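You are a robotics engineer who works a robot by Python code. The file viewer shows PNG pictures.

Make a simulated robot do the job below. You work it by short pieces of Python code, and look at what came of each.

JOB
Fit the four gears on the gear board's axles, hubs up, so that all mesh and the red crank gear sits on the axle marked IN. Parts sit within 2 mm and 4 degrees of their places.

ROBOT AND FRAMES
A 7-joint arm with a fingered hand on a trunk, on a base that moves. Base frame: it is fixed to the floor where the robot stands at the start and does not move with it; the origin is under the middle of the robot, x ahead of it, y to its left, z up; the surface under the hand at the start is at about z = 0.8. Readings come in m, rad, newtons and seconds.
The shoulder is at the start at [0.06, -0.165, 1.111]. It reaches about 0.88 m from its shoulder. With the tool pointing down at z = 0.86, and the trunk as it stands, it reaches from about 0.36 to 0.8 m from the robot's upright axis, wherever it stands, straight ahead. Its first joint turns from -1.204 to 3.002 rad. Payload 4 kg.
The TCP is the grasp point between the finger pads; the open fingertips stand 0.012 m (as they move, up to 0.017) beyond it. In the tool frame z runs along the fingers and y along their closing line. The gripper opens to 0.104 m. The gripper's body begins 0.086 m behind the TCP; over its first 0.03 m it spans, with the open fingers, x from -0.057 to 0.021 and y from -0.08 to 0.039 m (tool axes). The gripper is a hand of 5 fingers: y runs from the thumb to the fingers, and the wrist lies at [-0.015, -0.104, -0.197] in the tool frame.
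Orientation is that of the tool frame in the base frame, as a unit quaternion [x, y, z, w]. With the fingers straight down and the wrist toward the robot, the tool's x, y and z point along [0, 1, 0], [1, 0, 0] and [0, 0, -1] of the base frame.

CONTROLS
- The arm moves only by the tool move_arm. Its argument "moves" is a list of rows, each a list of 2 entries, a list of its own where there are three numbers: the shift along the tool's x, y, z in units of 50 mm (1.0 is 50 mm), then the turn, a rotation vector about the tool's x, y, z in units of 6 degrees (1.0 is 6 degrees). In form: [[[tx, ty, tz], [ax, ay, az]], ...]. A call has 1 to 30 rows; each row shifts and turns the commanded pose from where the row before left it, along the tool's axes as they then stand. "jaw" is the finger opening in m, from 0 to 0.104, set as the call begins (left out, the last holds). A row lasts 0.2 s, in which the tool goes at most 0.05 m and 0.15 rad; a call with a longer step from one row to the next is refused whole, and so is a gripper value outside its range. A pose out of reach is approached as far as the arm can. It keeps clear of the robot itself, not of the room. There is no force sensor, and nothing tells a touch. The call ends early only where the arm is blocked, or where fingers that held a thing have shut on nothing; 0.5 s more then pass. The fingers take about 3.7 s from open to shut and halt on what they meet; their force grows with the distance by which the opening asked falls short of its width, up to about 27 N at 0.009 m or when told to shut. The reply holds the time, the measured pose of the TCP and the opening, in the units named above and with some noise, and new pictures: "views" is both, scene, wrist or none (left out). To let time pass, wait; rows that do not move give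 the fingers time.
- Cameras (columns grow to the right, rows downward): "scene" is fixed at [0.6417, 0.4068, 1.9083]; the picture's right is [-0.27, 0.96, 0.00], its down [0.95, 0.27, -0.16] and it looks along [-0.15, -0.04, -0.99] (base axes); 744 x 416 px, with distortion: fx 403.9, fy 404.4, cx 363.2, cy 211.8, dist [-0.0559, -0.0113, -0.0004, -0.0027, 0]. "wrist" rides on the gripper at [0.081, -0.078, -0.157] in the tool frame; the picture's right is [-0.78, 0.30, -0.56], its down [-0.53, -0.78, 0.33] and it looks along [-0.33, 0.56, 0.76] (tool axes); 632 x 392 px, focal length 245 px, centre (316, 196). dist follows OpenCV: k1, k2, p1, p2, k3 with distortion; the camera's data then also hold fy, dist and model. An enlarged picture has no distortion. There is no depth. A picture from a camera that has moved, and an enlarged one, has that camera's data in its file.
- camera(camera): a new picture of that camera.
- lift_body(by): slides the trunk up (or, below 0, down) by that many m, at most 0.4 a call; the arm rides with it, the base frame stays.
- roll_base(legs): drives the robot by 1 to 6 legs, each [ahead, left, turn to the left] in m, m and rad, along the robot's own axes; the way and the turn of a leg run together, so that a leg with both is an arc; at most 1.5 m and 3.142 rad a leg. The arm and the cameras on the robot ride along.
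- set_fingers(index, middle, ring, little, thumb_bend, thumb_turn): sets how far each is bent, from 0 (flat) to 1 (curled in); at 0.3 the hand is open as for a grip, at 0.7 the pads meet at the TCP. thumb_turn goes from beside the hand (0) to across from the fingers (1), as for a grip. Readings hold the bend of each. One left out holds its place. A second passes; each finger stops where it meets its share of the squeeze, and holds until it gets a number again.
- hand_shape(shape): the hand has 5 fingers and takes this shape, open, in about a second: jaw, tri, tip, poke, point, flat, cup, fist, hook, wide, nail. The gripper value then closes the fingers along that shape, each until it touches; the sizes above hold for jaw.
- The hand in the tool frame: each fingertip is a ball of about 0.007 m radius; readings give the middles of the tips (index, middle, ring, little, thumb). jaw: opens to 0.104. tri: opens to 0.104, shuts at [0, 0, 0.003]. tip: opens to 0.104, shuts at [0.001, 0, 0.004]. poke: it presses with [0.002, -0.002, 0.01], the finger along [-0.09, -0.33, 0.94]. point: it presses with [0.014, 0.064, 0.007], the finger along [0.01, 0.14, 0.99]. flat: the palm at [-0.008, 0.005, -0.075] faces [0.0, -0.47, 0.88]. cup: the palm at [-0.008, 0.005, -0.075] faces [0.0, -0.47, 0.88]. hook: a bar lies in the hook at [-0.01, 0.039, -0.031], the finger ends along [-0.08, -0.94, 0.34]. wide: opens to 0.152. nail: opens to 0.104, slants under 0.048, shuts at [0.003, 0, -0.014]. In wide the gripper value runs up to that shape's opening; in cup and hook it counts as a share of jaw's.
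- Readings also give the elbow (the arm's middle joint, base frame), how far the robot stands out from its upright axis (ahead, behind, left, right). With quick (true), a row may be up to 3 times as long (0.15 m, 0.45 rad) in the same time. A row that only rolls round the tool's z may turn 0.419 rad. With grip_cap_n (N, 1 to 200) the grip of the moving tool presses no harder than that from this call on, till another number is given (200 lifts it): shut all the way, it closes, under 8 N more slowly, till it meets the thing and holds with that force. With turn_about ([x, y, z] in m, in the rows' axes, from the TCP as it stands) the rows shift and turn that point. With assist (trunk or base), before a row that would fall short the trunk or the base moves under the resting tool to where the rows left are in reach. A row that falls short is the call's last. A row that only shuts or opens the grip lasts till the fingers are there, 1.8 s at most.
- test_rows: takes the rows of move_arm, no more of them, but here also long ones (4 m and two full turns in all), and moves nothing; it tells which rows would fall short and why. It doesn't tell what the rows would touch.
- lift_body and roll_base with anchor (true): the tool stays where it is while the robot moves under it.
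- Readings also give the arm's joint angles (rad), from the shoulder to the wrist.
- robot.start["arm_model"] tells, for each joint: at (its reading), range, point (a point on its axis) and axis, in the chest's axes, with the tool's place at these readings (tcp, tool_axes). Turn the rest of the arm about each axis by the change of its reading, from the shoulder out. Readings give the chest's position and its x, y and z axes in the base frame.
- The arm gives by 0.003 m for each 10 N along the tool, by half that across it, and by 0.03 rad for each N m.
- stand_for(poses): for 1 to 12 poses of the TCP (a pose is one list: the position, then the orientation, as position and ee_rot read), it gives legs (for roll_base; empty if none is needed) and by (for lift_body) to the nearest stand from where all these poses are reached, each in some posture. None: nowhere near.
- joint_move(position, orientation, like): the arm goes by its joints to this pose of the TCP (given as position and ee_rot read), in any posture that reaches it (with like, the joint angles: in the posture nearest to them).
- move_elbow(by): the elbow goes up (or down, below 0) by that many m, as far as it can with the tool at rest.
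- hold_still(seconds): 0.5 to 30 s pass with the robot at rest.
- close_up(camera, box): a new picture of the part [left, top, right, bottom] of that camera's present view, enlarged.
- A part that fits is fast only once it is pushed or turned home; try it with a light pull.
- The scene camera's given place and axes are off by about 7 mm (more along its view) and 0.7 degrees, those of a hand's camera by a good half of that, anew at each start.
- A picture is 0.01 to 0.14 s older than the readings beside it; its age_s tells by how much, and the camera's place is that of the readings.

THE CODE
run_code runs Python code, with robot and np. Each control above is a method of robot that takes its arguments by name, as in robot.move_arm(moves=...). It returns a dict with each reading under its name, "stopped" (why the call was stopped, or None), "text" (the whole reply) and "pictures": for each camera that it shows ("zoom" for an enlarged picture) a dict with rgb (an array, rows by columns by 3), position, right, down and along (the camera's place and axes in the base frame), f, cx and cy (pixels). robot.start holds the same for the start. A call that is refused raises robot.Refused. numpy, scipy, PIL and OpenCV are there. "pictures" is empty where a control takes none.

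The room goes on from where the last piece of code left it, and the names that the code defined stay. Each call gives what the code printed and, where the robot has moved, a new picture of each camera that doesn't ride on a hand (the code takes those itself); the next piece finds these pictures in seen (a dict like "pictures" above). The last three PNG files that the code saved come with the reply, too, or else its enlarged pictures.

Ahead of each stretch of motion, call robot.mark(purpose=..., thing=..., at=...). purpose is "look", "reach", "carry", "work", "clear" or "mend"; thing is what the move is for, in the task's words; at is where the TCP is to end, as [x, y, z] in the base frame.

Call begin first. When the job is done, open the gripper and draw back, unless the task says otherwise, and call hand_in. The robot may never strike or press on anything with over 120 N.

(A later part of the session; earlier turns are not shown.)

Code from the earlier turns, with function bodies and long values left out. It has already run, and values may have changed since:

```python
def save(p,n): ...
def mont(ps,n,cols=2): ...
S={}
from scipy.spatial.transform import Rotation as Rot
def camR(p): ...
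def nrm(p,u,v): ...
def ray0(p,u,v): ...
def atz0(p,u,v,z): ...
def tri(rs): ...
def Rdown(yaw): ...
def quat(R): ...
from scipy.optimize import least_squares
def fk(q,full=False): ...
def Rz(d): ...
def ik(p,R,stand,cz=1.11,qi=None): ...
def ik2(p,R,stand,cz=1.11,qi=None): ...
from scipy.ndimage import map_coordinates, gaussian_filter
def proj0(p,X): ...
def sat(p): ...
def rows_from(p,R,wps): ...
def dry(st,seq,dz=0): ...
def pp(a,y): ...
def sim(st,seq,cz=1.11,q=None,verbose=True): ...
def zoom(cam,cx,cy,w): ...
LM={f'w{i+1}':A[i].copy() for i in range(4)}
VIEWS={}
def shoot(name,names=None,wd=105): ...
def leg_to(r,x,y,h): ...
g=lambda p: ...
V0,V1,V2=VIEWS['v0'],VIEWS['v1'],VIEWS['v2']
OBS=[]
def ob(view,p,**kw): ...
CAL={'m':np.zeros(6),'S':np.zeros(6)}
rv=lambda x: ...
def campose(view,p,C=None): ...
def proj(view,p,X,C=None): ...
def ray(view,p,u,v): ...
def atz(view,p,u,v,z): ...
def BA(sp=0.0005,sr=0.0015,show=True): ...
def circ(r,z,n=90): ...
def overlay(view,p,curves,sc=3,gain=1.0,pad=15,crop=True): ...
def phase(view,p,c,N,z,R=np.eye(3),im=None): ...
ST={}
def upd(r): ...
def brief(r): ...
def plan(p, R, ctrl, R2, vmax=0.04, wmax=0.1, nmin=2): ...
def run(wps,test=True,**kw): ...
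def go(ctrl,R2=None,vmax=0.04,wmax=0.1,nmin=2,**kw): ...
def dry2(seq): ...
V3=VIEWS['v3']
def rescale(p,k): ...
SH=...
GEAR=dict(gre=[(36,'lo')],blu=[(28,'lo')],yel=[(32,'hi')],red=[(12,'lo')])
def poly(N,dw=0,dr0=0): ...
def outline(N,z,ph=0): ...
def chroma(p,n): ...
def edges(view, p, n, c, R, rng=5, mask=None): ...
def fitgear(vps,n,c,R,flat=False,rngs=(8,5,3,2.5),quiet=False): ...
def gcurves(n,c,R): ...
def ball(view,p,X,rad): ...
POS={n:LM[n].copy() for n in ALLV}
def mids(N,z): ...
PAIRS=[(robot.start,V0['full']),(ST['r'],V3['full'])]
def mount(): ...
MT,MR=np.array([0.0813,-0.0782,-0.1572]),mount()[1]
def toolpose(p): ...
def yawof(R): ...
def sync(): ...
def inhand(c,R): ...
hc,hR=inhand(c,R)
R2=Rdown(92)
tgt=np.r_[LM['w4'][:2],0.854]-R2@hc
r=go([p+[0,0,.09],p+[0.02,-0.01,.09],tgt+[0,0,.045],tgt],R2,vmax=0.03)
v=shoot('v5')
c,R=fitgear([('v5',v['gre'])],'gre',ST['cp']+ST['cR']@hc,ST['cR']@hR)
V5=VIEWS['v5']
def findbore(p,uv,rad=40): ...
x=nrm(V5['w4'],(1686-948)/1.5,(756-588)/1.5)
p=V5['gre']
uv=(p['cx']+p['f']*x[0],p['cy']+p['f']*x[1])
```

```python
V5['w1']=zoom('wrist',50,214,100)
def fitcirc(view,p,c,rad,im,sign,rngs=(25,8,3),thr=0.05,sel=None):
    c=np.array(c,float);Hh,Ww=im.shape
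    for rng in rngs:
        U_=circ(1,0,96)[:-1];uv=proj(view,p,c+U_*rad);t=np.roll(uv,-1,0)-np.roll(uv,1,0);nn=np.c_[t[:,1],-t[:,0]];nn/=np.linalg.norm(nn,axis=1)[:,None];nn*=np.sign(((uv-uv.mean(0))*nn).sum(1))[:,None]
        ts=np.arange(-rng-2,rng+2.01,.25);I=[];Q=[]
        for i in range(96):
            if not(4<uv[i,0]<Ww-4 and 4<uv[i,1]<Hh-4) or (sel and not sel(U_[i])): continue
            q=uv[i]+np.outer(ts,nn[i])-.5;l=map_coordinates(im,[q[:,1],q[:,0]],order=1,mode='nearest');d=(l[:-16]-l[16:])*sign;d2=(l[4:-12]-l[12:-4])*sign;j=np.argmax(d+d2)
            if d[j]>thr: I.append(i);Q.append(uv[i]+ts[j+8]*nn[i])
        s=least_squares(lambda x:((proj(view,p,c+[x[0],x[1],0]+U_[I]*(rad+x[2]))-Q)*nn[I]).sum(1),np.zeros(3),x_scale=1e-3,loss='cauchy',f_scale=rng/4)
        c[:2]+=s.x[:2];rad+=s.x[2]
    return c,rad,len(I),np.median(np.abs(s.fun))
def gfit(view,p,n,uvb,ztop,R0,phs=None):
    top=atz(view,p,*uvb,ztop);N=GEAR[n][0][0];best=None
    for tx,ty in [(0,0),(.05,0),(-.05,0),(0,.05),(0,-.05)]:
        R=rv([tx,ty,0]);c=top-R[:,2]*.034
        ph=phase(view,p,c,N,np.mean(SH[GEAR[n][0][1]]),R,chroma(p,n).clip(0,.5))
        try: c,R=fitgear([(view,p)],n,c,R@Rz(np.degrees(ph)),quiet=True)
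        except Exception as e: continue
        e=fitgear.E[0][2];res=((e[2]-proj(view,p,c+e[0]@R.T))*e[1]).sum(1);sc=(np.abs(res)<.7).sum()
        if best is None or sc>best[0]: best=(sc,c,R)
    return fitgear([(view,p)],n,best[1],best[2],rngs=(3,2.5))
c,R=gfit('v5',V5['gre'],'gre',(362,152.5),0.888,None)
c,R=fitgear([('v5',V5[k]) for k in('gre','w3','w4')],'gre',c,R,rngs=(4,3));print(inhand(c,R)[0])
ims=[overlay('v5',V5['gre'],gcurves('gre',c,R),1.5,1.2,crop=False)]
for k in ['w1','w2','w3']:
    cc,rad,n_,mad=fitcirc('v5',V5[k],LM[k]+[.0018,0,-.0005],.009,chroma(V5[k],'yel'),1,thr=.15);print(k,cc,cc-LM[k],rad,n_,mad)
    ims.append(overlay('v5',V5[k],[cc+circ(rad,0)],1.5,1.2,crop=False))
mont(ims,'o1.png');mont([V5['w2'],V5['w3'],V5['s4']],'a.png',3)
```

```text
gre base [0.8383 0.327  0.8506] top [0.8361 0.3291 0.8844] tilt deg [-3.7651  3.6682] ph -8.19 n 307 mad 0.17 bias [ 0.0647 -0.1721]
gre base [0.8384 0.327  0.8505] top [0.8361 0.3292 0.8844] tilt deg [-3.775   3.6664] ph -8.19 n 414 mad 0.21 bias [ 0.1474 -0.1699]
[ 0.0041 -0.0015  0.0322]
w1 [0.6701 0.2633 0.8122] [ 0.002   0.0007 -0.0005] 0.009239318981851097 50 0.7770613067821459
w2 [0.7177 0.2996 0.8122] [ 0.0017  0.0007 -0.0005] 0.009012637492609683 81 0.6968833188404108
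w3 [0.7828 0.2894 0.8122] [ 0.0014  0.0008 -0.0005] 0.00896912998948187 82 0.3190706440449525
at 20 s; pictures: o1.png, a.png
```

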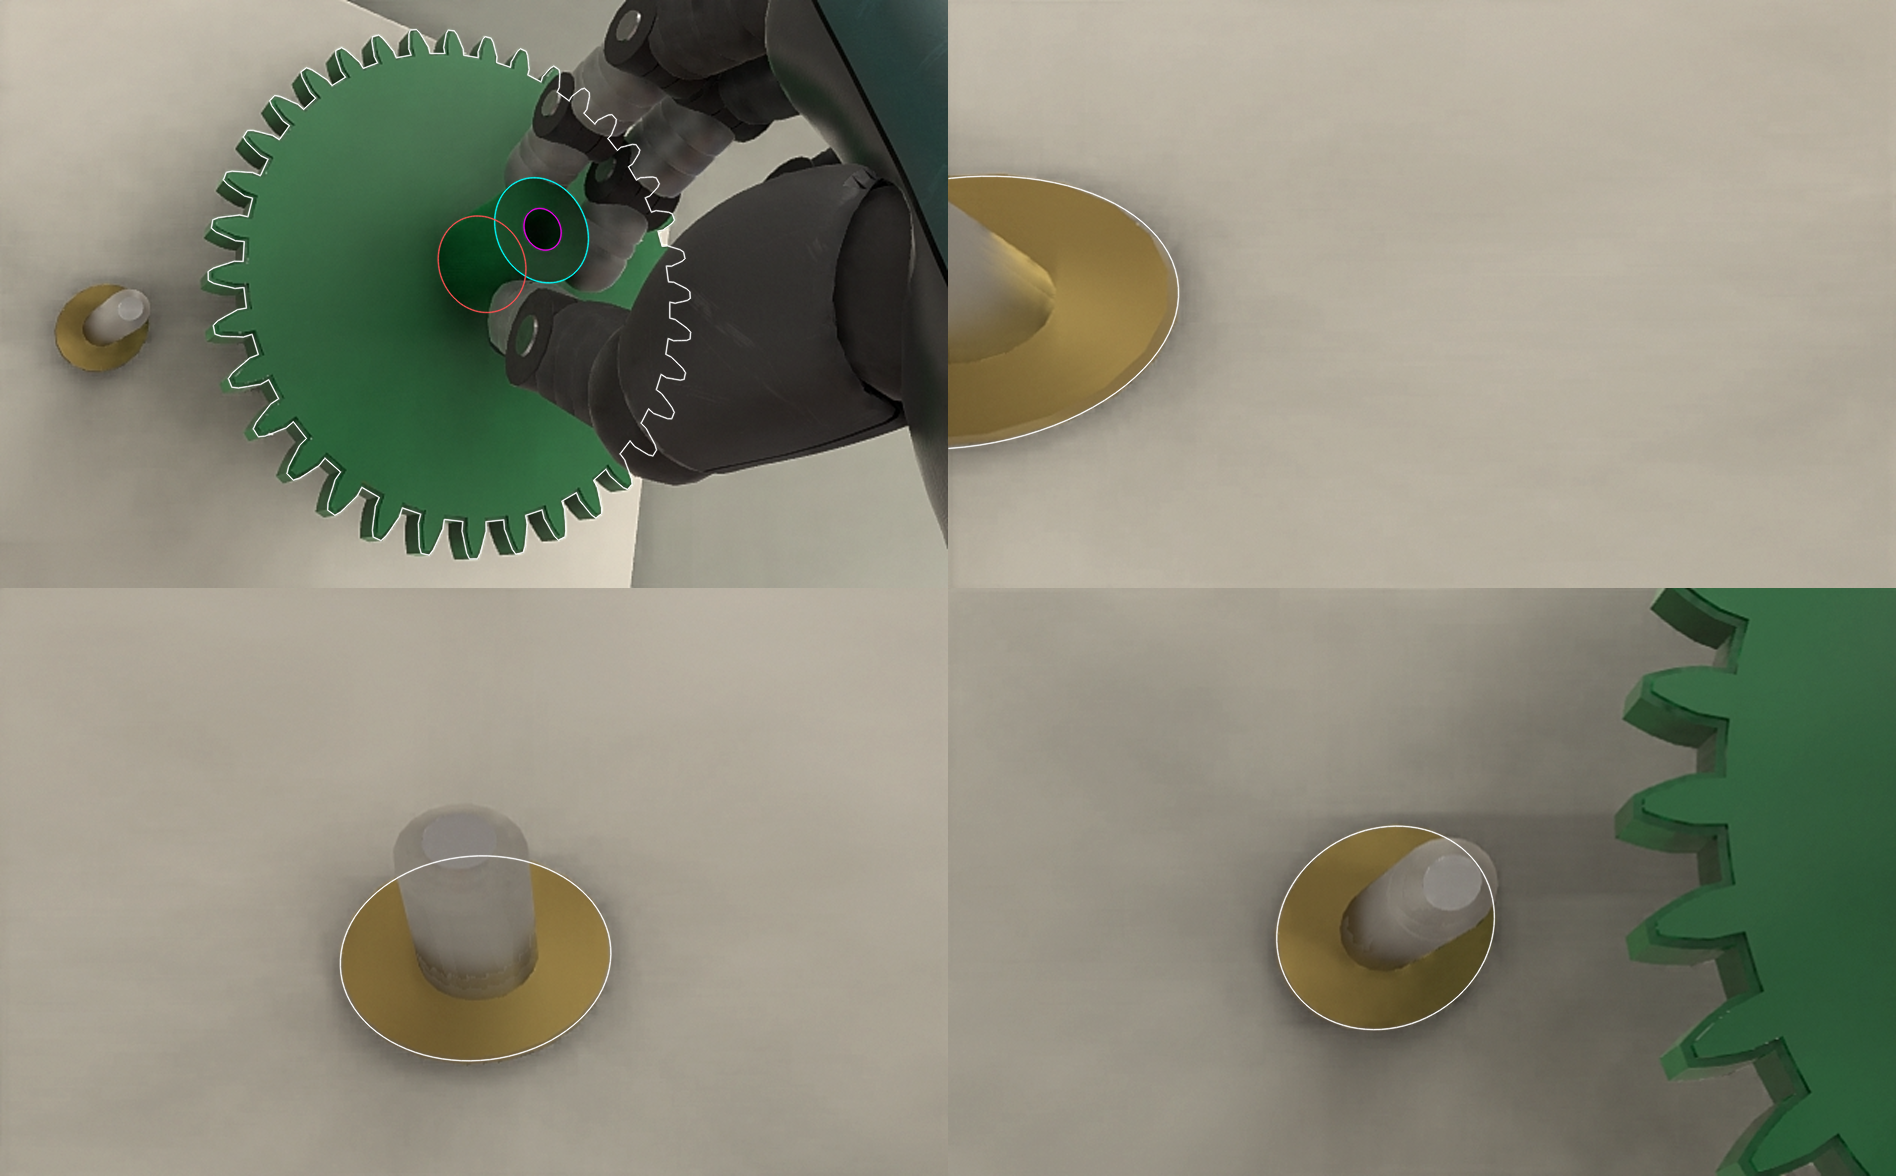

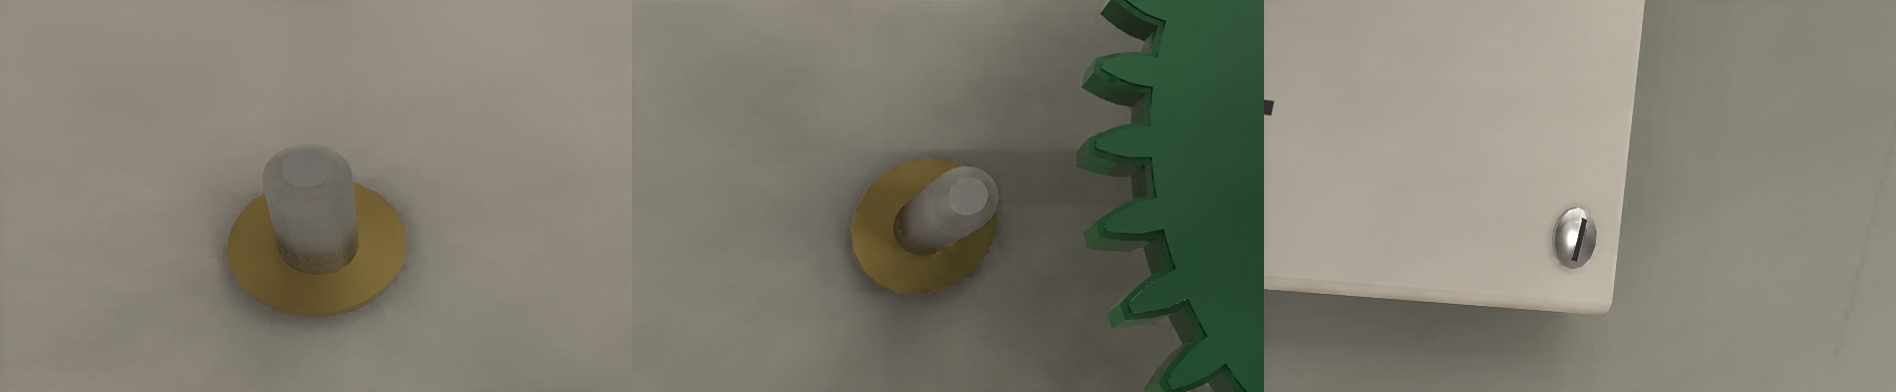

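```python
def obs_scaled(view,p,k,**kw):
    Wd,Hd=p['rgb'].shape[1],p['rgb'].shape[0]
    for n,(u,v_) in kw.items(): OBS.append((view,rescale(p,k),n,(u%Wd)*k,(v_%Hd)*k))
def obs_washer(view,p,k,off=(0,0),wt=.5,sel=None):
    cc,rad,n_,mad=fitcirc(view,p,LM[k]+[off[0],off[1],-.0005],.009,chroma(p,'yel'),1,thr=.15,sel=sel);print(k,cc-LM[k],round(rad,5),n_,round(mad,2))
    uv=proj(view,p,cc+[0,0,.0005])[0];OBS.append((view,rescale(p,wt),k,uv[0]*wt,uv[1]*wt));return cc,rad
OBS[:]=[o for o in OBS if not(o[0]=='S' and o[2][0]=='w')]
for k,n in [('w1','ax1'),('w2','ax1'),('w3','ax2'),('w4','ax2')]:
    cc,rad,n_,mad=fitcirc('S',S[n],LM[k]-[0,0,.0005],.009,chroma(S[n],'yel'),1,rngs=(4,3),thr=.15);uv=proj('S',S[n],cc+[0,0,.0005])[0];print(k,uv,rad,mad);OBS.append(('S',rescale(S[n],2),k,uv[0]*2,uv[1]*2))
obs_washer('v5',V5['w1'],'w1',(.002,.0007),.1);obs_washer('v5',V5['w2'],'w2',(.0017,.0007));obs_washer('v5',V5['w3'],'w3',(.0014,.0007))
obs_scaled('v5',V5['w2'],.5,t2=(306,168.5));obs_scaled('v5',V5['w3'],.5,t3=(968,196));obs_scaled('v5',V5['s4'],.4,s4=(1575,238))
BA(0.001,0.002)
c,R=gfit('v5',V5['gre'],'gre',(362,152.5),0.885,None)
c,R=fitgear([('v5',V5[k]) for k in('gre','w3','w4')],'gre',c,R,rngs=(4,3))
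def setview(view):
    a,Rt=toolpose(VIEWS[view]['full']);d=CAL.get(view,np.zeros(6));o=np.array(VIEWS[view]['full']['position'])
    ST['cp']=o+d[:3]+rv(d[3:])@(a-o);ST['cR']=rv(d[3:])@Rt
def level(R):
    z=R[:,2];ax=np.cross(z,[0,0,1]);return rv(ax/max(np.linalg.norm(ax),1e-12)*np.arccos(min(1,z[2])))
setview('v5');hc,hR=inhand(c,R)
R2=level(R)@ST['cR'];tgt=LM['t4']+[0,0,.003]-R2@hc;print(ST['cp'],tgt,hc)
wps=plan(ST['cp'],ST['cR'],[tgt],R2,nmin=3);print(len(wps),robot.test_rows(moves=rows_from(ST['cp'],ST['cR'],wps+[(tgt-[0,0,.035],R2)]))['text'])
```

```text
w1 [335.0671 121.9904] 0.00900661277585174 0.2420376827964727
w2 [400.1736 295.4635] 0.009053162965733037 0.22283634875337888
w3 [313.4819  98.9759] 0.009150855009263029 0.23963351655739024
w4 [374.4352 308.6962] 0.009224775896623025 0.23177933538380718
w1 [ 0.002   0.0007 -0.0005] 0.00924 50 0.74
w2 [ 0.0017  0.0007 -0.0005] 0.00901 81 0.7
w3 [ 0.0014  0.0008 -0.0005] 0.00897 82 0.32
rms 0.45230348647638363 [('v0', 't3', array([ 2. , -0.3]))]
m [ 0.0008 -0.002   0.0023  0.0002 -0.0011 -0.0055] [0.0022 0.0015 0.0029 0.0016 0.0017 0.0021]
S [0.0006 0.0042 0.0022 0.0025 0.0066 0.0068] [0.0033 0.0037 0.0039 0.0032 0.0032 0.002 ]
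v0 [ 0.0003 -0.0001  0.0001  0.0004  0.0005 -0.0011] [0.0009 0.0009 0.0008 0.0016 0.0016 0.0011]
v1 [-0.0001 -0.0001  0.0003  0.0003 -0.001   0.0011] [0.0008 0.0009 0.0009 0.0015 0.0014 0.0013]
v2 [ 0.0001  0.0001 -0.0002 -0.0001 -0.0002  0.0003] [0.0009 0.0009 0.0009 0.0016 0.0016 0.0014]
v3 [ 0.0002  0.0004 -0.0005 -0.     -0.0005 -0.0006] [0.0008 0.0008 0.0007 0.0018 0.0018 0.0014]
v5 [-0.0004 -0.0004  0.0002  0.      0.0007  0.0006] [0.0008 0.0008 0.0008 0.0019 0.0018 0.0015]
blu [0.3523 0.574  0.8325] [0.001  0.0011 0.0039]
gre [0.5817 0.4468 0.8321] [0.001  0.001  0.0039]
k1 [0.5658 0.2157 0.7981] [0.001  0.001  0.0039]
k2 [0.5915 0.247  0.7981] [0.001  0.001  0.0039]
knob [0.5173 0.2447 0.8492] [0.0009 0.0009 0.0038]
red [0.4931 0.2354 0.832 ] [0.0009 0.0009 0.0039]
s1 [0.629  0.191  0.8103] [0.001  0.001  0.0039]
s2 [0.5948 0.3371 0.8103] [0.001  0.001  0.0039]
s3 [0.8963 0.4074 0.8103] [0.0014 0.0013 0.0039]
s4 [0.9303 0.2615 0.8103] [0.0014 0.0013 0.0039]
spot [0.9012 0.4531 0.7981] [0.0014 0.0013 0.0039]
t1 [0.6686 0.2629 0.8412] [0.001  0.001  0.0039]
t2 [0.7166 0.2993 0.8412] [0.0011 0.001  0.0039]
t3 [0.7822 0.2891 0.8411] [0.0011 0.0011 0.0039]
t4 [0.8402 0.3269 0.8412] [0.0012 0.0012 0.0039]
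w1 [0.6686 0.2629 0.8115] [0.001  0.001  0.0039]
w2 [0.7166 0.2993 0.8115] [0.0011 0.001  0.0039]
w3 [0.7822 0.2891 0.8115] [0.0011 0.0011 0.0039]
w4 [0.8402 0.3269 0.8115] [0.0012 0.0012 0.0039]
yel [0.3337 0.3375 0.8324] [0.0009 0.0009 0.0039]
[0.0602 0.0664 0.0693]
gre base [0.8376 0.3265 0.8505] top [0.8354 0.3287 0.8844] tilt deg [-3.6983  3.6768] ph 1.88 n 307 mad 0.16 bias [ 0.0432 -0.1646]
gre base [0.8376 0.3266 0.8505] top [0.8354 0.3287 0.8844] tilt deg [-3.7332  3.6716] ph 1.87 n 412 mad 0.20 bias [ 0.1275 -0.1791]
[0.842  0.3285 0.8829] [0.8467 0.3268 0.8762] [ 0.0042 -0.0017  0.0324]
3 every row is in reach
fingertips at the last pose, as now bent (base frame): [[0.837, 0.34, 0.839], [0.856, 0.329, 0.838], [0.877, 0.318, 0.904], [0.889, 0.316, 0.909], [0.847, 0.312, 0.837]]
at 20 s; pictures: scene
```

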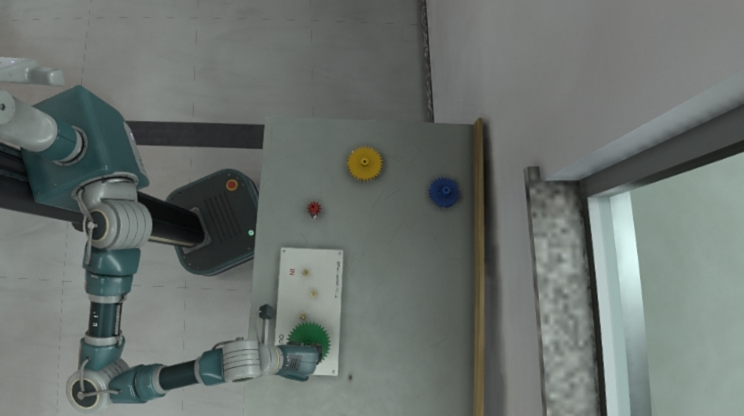

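```python
def wz(view,X,wd=100):
    full=VIEWS[view]['full'];uv=proj(view,full,X)[0];return zoom('wrist',uv[0],uv[1],wd)
def snap(view,ws,gw=245):
    full=robot.camera(camera='wrist')['pictures']['wrist'];VIEWS[view]={'full':full};PAIRS.append((ST['r'],full));v=VIEWS[view]
    v['g']=zoom('wrist',290,256,gw);v['g2']=zoom('wrist',275,248,130)
    for k in ws: v[k]=wz(view,LM[k]+[0,0,.01])
    return v
def localize(view,obs,sp=0.0012,sr=0.002):
    # obs: (picture, 3D point, pixel, sigma in px)
    def f(x):
        C=dict(CAL);C[view]=x
        return np.concatenate([(proj(view,p,X,C)[0]-uv)/sg for p,X,uv,sg in obs]+[x/([sp]*3+[sr]*3)])
    s=least_squares(f,np.zeros(6),x_scale=1e-3);CAL[view]=s.x;print('view',view,s.x,'res',s.fun[:-6]);setview(view)
def wobs(view,ws):
    o=[]
    for k in ws:
        p=VIEWS[view][k];cc,rad,n_,mad=fitcirc(view,p,LM[k]-[0,0,.0005],.009,chroma(p,'yel'),1,thr=.15);print(k,cc-LM[k],round(rad,5),n_,round(mad,2))
        o.append((p,LM[k]-[0,0,.0005],proj(view,p,cc)[0],1.0 if n_>65 else 5))
    return o
r=run(wps,test=False);print(r['fingertips'])
v=snap('v6',['w2','w3','s4']);save(v['full'],'w.png')
localize('v6',wobs('v6',['w2','w3']))
c0,R0=ST['cp']+ST['cR']@hc,ST['cR']@hR;top=c0+R0[:,2]*.034
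uv=findbore(v['g'],proj('v6',v['g'],top)[0],18)
c,R=gfit('v6',v['g'],'gre',uv,top[2],None);c,R=fitgear([('v6',v['g']),('v6',v['g2'])],'gre',c,R,rngs=(4,3))
print(inhand(c,R)[0],'to tip',c-LM['t4'])
mont([overlay('v6',v['g'],gcurves('gre',c,R),1.5,1.2,crop=False)]+[overlay('v6',v[k],[LM[k]+circ(.009,0),LM['t'+k[1]]+circ(.0021,0)],1.5,1.2,crop=False) for k in ['w2','w3']]+[overlay('v6',v['s4'],[LM['s4']+circ(.004,0)],1.5,1.2,crop=False)],'o1.png',2)
```

```text
t 21.4 pos [0.8474, 0.3259, 0.8759] yaw 92.16 z [-0.0712  0.0625 -0.9955] open 0.0091 stopped None q [1.915, 2.323, -1.82, 2.079, -2.035, 1.016, -2.637] chest [0.584, -0.2437, 1.1107] {"joints allow a turn about the tool's z of": [6.283, -0.175]}
  rows 3 cmd [0.8467 0.3268 0.8762] err [ 0.0007 -0.0009 -0.0003] [ 0.0027 -0.0016 -0.0001]
[[0.0088, 0.0147, 0.0034], [-0.0095, 0.0051, 0.0023], [-0.0247, -0.0036, -0.0647], [-0.0371, -0.0058, -0.0711], [-0.0001, -0.013, 0.0027]]
w2 [ 0.0005 -0.0012 -0.0005] 0.00911 80 1.0
w3 [-0.0001 -0.0009 -0.0005] 0.00902 80 0.49
view v6 [ 0.0001  0.0004  0.0018  0.0006  0.0005 -0.001 ] res [-0.0222 -0.6963  0.1233  0.6489]
gre base [0.8403 0.3268 0.8438] top [0.84   0.3267 0.8778] tilt deg [-0.4631 -0.1158] ph 2.41 n 295 mad 0.16 bias [ 0.0763 -0.1301]
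gre base [0.8403 0.3268 0.8439] top [0.84   0.3267 0.8779] tilt deg [-0.4985 -0.148 ] ph 2.41 n 419 mad 0.25 bias [ 0.1075 -0.1675]
[ 0.0039 -0.0016  0.0324] to tip [ 0.0001 -0.0001  0.0027]
at 21 s; pictures: scene, w.png, o1.png
```

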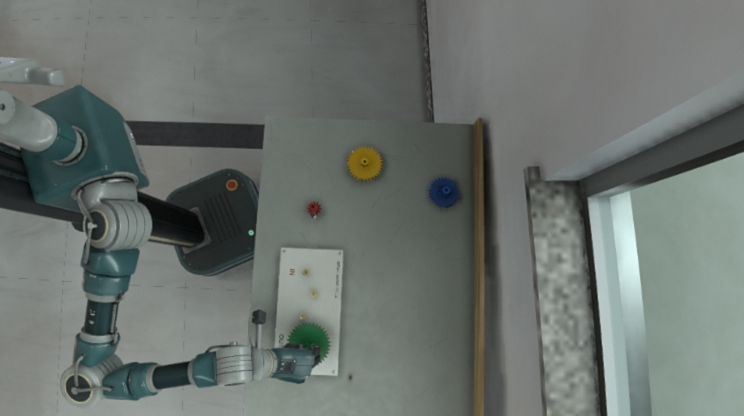

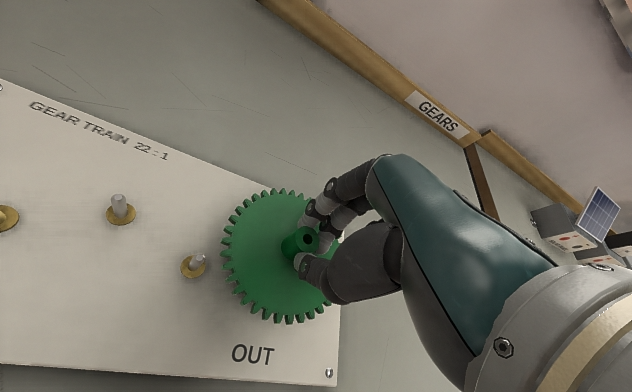

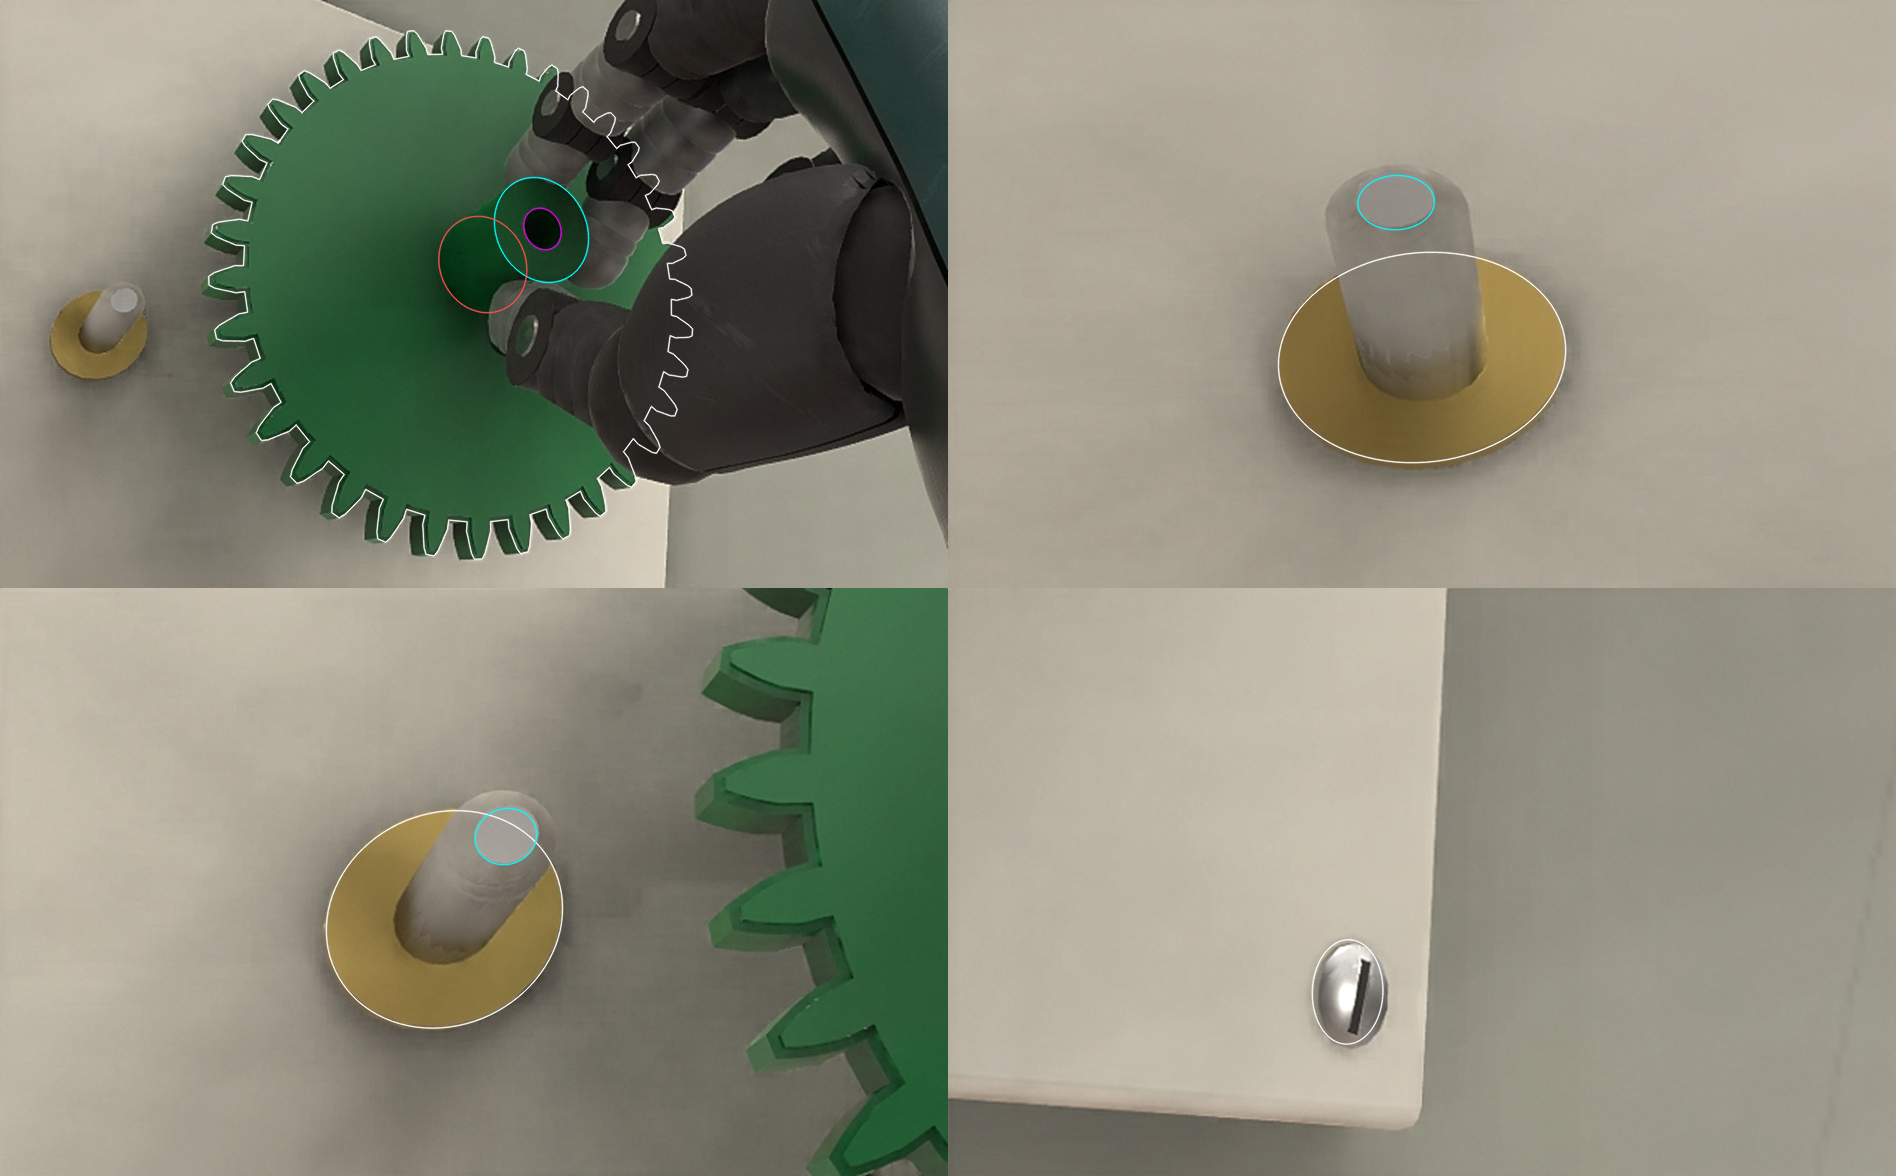

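```python
hc,hR=inhand(c,R)
def descend(ax,c,R,zs,dyaw=0,nal=2,**kw):
    hc,hR=inhand(c,R);R2=Rz(dyaw)@level(R)@ST['cR'];w_=Rot.from_matrix(R2@ST['cR'].T).as_rotvec();wps=[]
    for i,z in enumerate(zs):
        a=min(1,(i+1)/nal);Ri=rv(w_*a)@ST['cR'];xy=c[:2]+(LM['w'+ax][:2]-c[:2])*a
        wps.append((np.r_[xy,LM['w'+ax][2]+z]-Ri@hc,Ri))
    return run(wps,**kw)
def measure(view,n,ws,hc,hR,extra=(),gw=245,rad=18):
    v=snap(view,list(ws)+list(extra),gw);save(v['full'],'w.png')
    localize(view,wobs(view,ws))
    c0,R0=ST['cp']+ST['cR']@hc,ST['cR']@hR;top=c0+R0[:,2]*.034
    uv=findbore(v['g'],proj(view,v['g'],top)[0],rad) if rad else proj(view,v['g'],top)[0]
    c,R=gfit(view,v['g'],n,uv,top[2],None);c,R=fitgear([(view,v['g']),(view,v['g2'])],n,c,R,rngs=(4,3))
    print('in hand',inhand(c,R)[0])
    mont([overlay(view,v[k],gcurves(n,c,R),1.5,1.3,crop=False) for k in('g','g2')]+[overlay(view,v[k],[LM[k]+circ(.009,0),LM['t'+k[1]]+circ(.0021,0)] if k[0]=='w' else [LM[k]+circ(.0042,0)],1.5,1.2,crop=False) for k in list(ws)+list(extra)],'o1.png',2)
    return c,R
r=descend('4',c,R,[.031,.029,.026,.022,.017,.012,.007,.003,.0003]);print(r['fingertips'])
c,R=measure('v7','gre',['w2','w3'],hc,hR,rad=0);print('to seat',c-LM['w4'])
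```

```text
t 23.8 pos [0.8473, 0.3258, 0.8438] yaw 92.04 z [-0.081   0.0604 -0.9949] open 0.009 stopped None q [1.864, 2.318, -1.901, 2.058, -2.075, 0.895, -2.595] chest [0.5837, -0.2449, 1.1099] {"joints allow a turn about the tool's z of": [5.76, -0.175]}
  rows 9 cmd [0.8467 0.3267 0.8439] err [ 0.0006 -0.0009 -0.0001] [-0.0005  0.0003 -0.0002]
[[0.0088, 0.0147, 0.0034], [-0.0095, 0.0051, 0.0023], [-0.0247, -0.0036, -0.0647], [-0.0371, -0.0058, -0.0711], [-0.0001, -0.013, 0.0027]]
w2 [ 0.0007  0.0005 -0.0005] 0.00922 81 1.12
w3 [ 0.0005  0.0006 -0.0005] 0.00912 80 0.61
view v7 [-0.0004 -0.0007  0.0006 -0.0002  0.0005 -0.0005] res [ 0.0363 -0.2982 -0.0592  0.3184]
gre base [0.8399 0.3263 0.8124] top [0.8399 0.3264 0.8464] tilt deg [0.0696 0.1264] ph 2.50 n 258 mad 0.34 bias [-0.092  -0.0841]
gre base [0.8399 0.3262 0.8127] top [0.8398 0.3262 0.8467] tilt deg [-0.0339  0.105 ] ph 2.47 n 344 mad 0.28 bias [-0.0501 -0.1977]
in hand [ 0.0039 -0.0015  0.0321]
to seat [-0.0003 -0.0007  0.0012]
at 24 s; pictures: scene, w.png, o1.png
```

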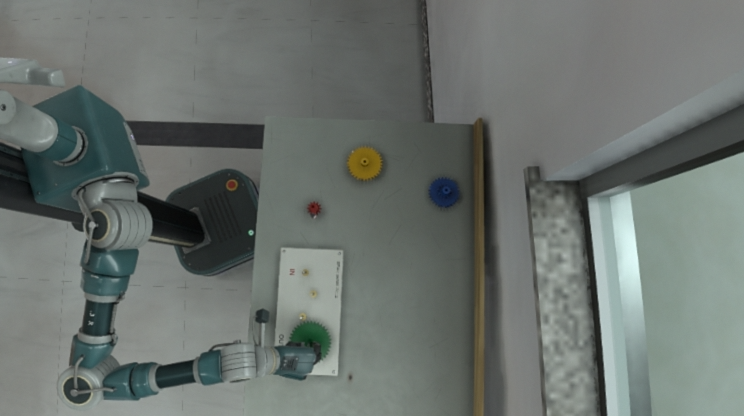

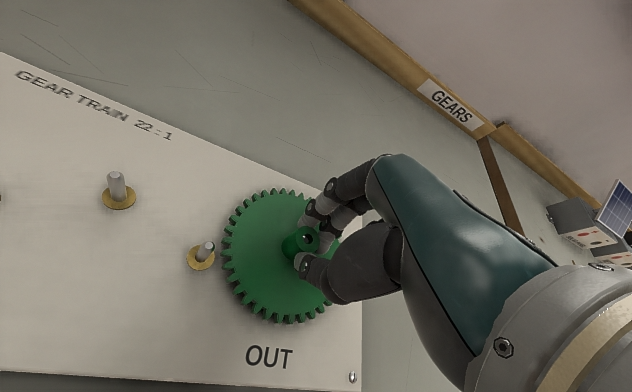

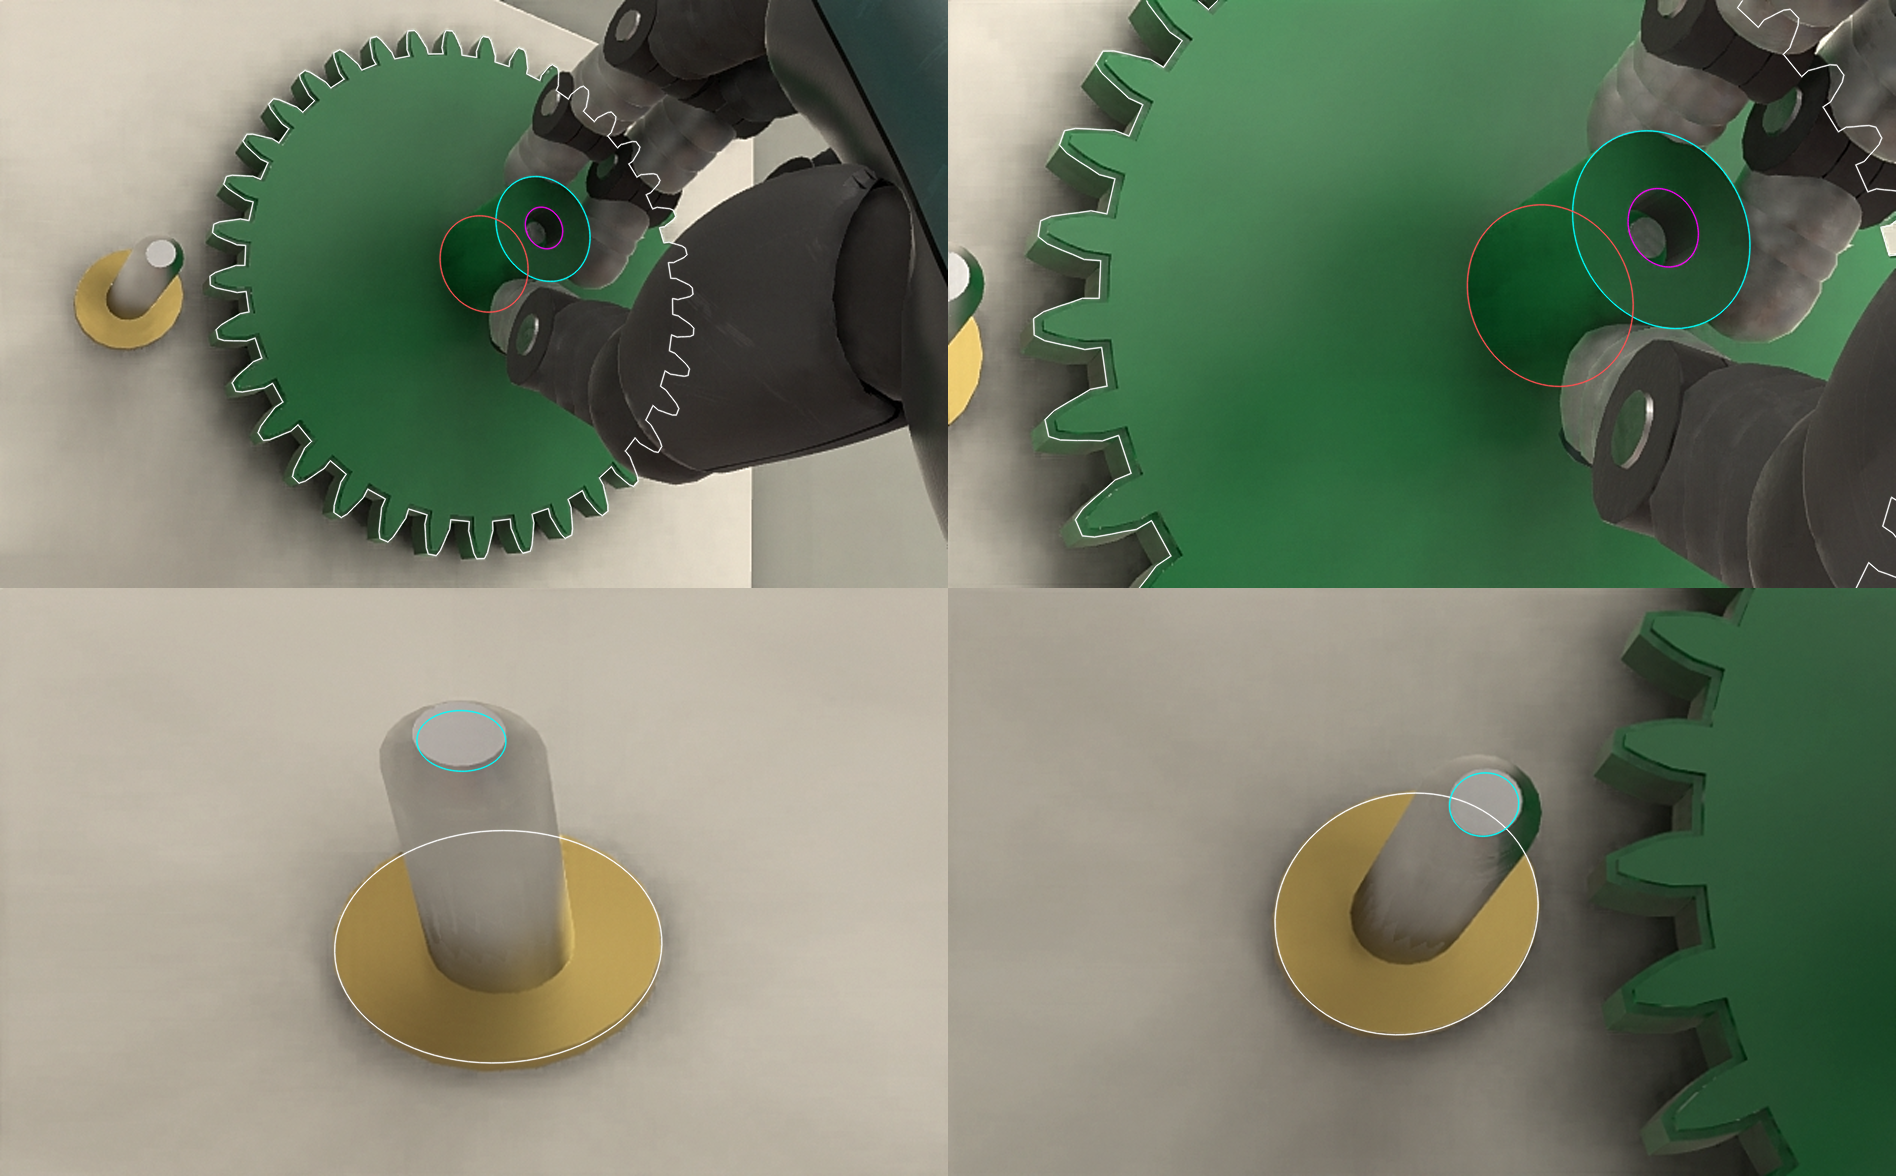

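```python
robot.mark(purpose='clear',thing='green gear',at=(ST['cp']+[0,0,.04]).tolist())
r=robot.move_arm(moves=[[[0,0,0],[0,0,0]]],jaw=0.04);upd(r);brief(r);print(r['fingertips'])
hc,hR=inhand(c,R)
c,R=measure('v8','gre',['w2','w3'],hc+[0,0,.001],hR,rad=0);print('to seat',c-LM['w4']);GRE=(c,R)
assert r['opening']>0.036 and abs(c[2]-LM['w4'][2])<0.0018
R2=Rdown(106);tgt=np.r_[LM['blu'][:2],0.862]-R2[:,1]*0.0005;p=ST['cp']
robot.mark(purpose='reach',thing='blue gear',at=[tgt[0],tgt[1],0.828])
r=go([p+[0,0,.09],p+[-.03,.015,.1],tgt+[0.02,-.01,.06],tgt+[0,0,.04],tgt],R2,vmax=0.045)
sync()
v=snap('v9',[]);v['g']=wz('v9',LM['blu']-[0,0,.02],190);save(v['full'],'w.png')
c,R=gfit('v9',v['g'],'blu',findbore(v['g'],proj('v9',v['g'],LM['blu'])[0],18),LM['blu'][2],None);print(inhand(c,R)[0])
mont([overlay('v9',v['g'],gcurves('blu',c,R),2,1.6,crop=False)],'o2.png',1)
```

```text
t 25.5 pos [0.8471, 0.326, 0.8435] yaw 92.03 z [-0.0831  0.0604 -0.9947] open 0.0412 stopped None q [1.864, 2.318, -1.901, 2.056, -2.073, 0.895, -2.597] chest [0.5835, -0.2449, 1.1099] {"joints allow a turn about the tool's z of": [5.76, -0.175]}
[[0.0088, 0.0272, 0.0042], [-0.0087, 0.0281, 0.0039], [-0.0248, -0.0086, -0.0568], [-0.0367, -0.0078, -0.0623], [0.0, -0.0281, 0.0024]]
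w2 [ 0.0008  0.0005 -0.0005] 0.00921 81 1.07
w3 [ 0.0006  0.0006 -0.0005] 0.00912 80 0.56
view v8 [-0.0005 -0.0007  0.0005 -0.0002  0.0005 -0.0003] res [ 0.0023 -0.2345 -0.0302  0.2484]
gre base [0.8397 0.3266 0.8125] top [0.8397 0.3266 0.8465] tilt deg [-0.0374  0.0336] ph 4.33 n 278 mad 0.32 bias [-0.0511 -0.1384]
gre base [0.8398 0.3266 0.8125] top [0.8397 0.3266 0.8465] tilt deg [-0.0358  0.0298] ph 4.33 n 381 mad 0.35 bias [ 0.0217 -0.1729]
in hand [ 0.0037 -0.0012  0.0319]
to seat [-0.0004 -0.0003  0.001 ]
t 30.1 pos [0.3543, 0.5753, 0.859] yaw 105.51 z [ 0.002   0.0003 -1.    ] open 0.0412 stopped None q [1.564, 0.574, -1.785, 0.707, -1.82, 0.89, -2.433] chest [0.5799, -0.2413, 1.1088] {"joints allow a turn about the tool's z of": [0.524, -0.175]}
  rows 17 cmd [0.3524 0.5736 0.862 ] err [ 0.0019  0.0017 -0.003 ] [ 0.0003 -0.002  -0.0085]
here [0.3535 0.5774 0.8581] yaw 105.63 z [ 0.0039  0.0009 -1.    ] off cmd [ 0.0011  0.0038 -0.0039] [ 0.0009 -0.0039 -0.0065]
blu base [0.3521 0.5746 0.7983] top [0.352  0.5746 0.8323] tilt deg [-0.0756  0.0431] ph -5.24 n 316 mad 0.36 bias [ 0.0007 -0.1368]
[ 0.0024 -0.0023  0.0598]
at 30 s; pictures: scene, o1.png, w.png, o2.png
```

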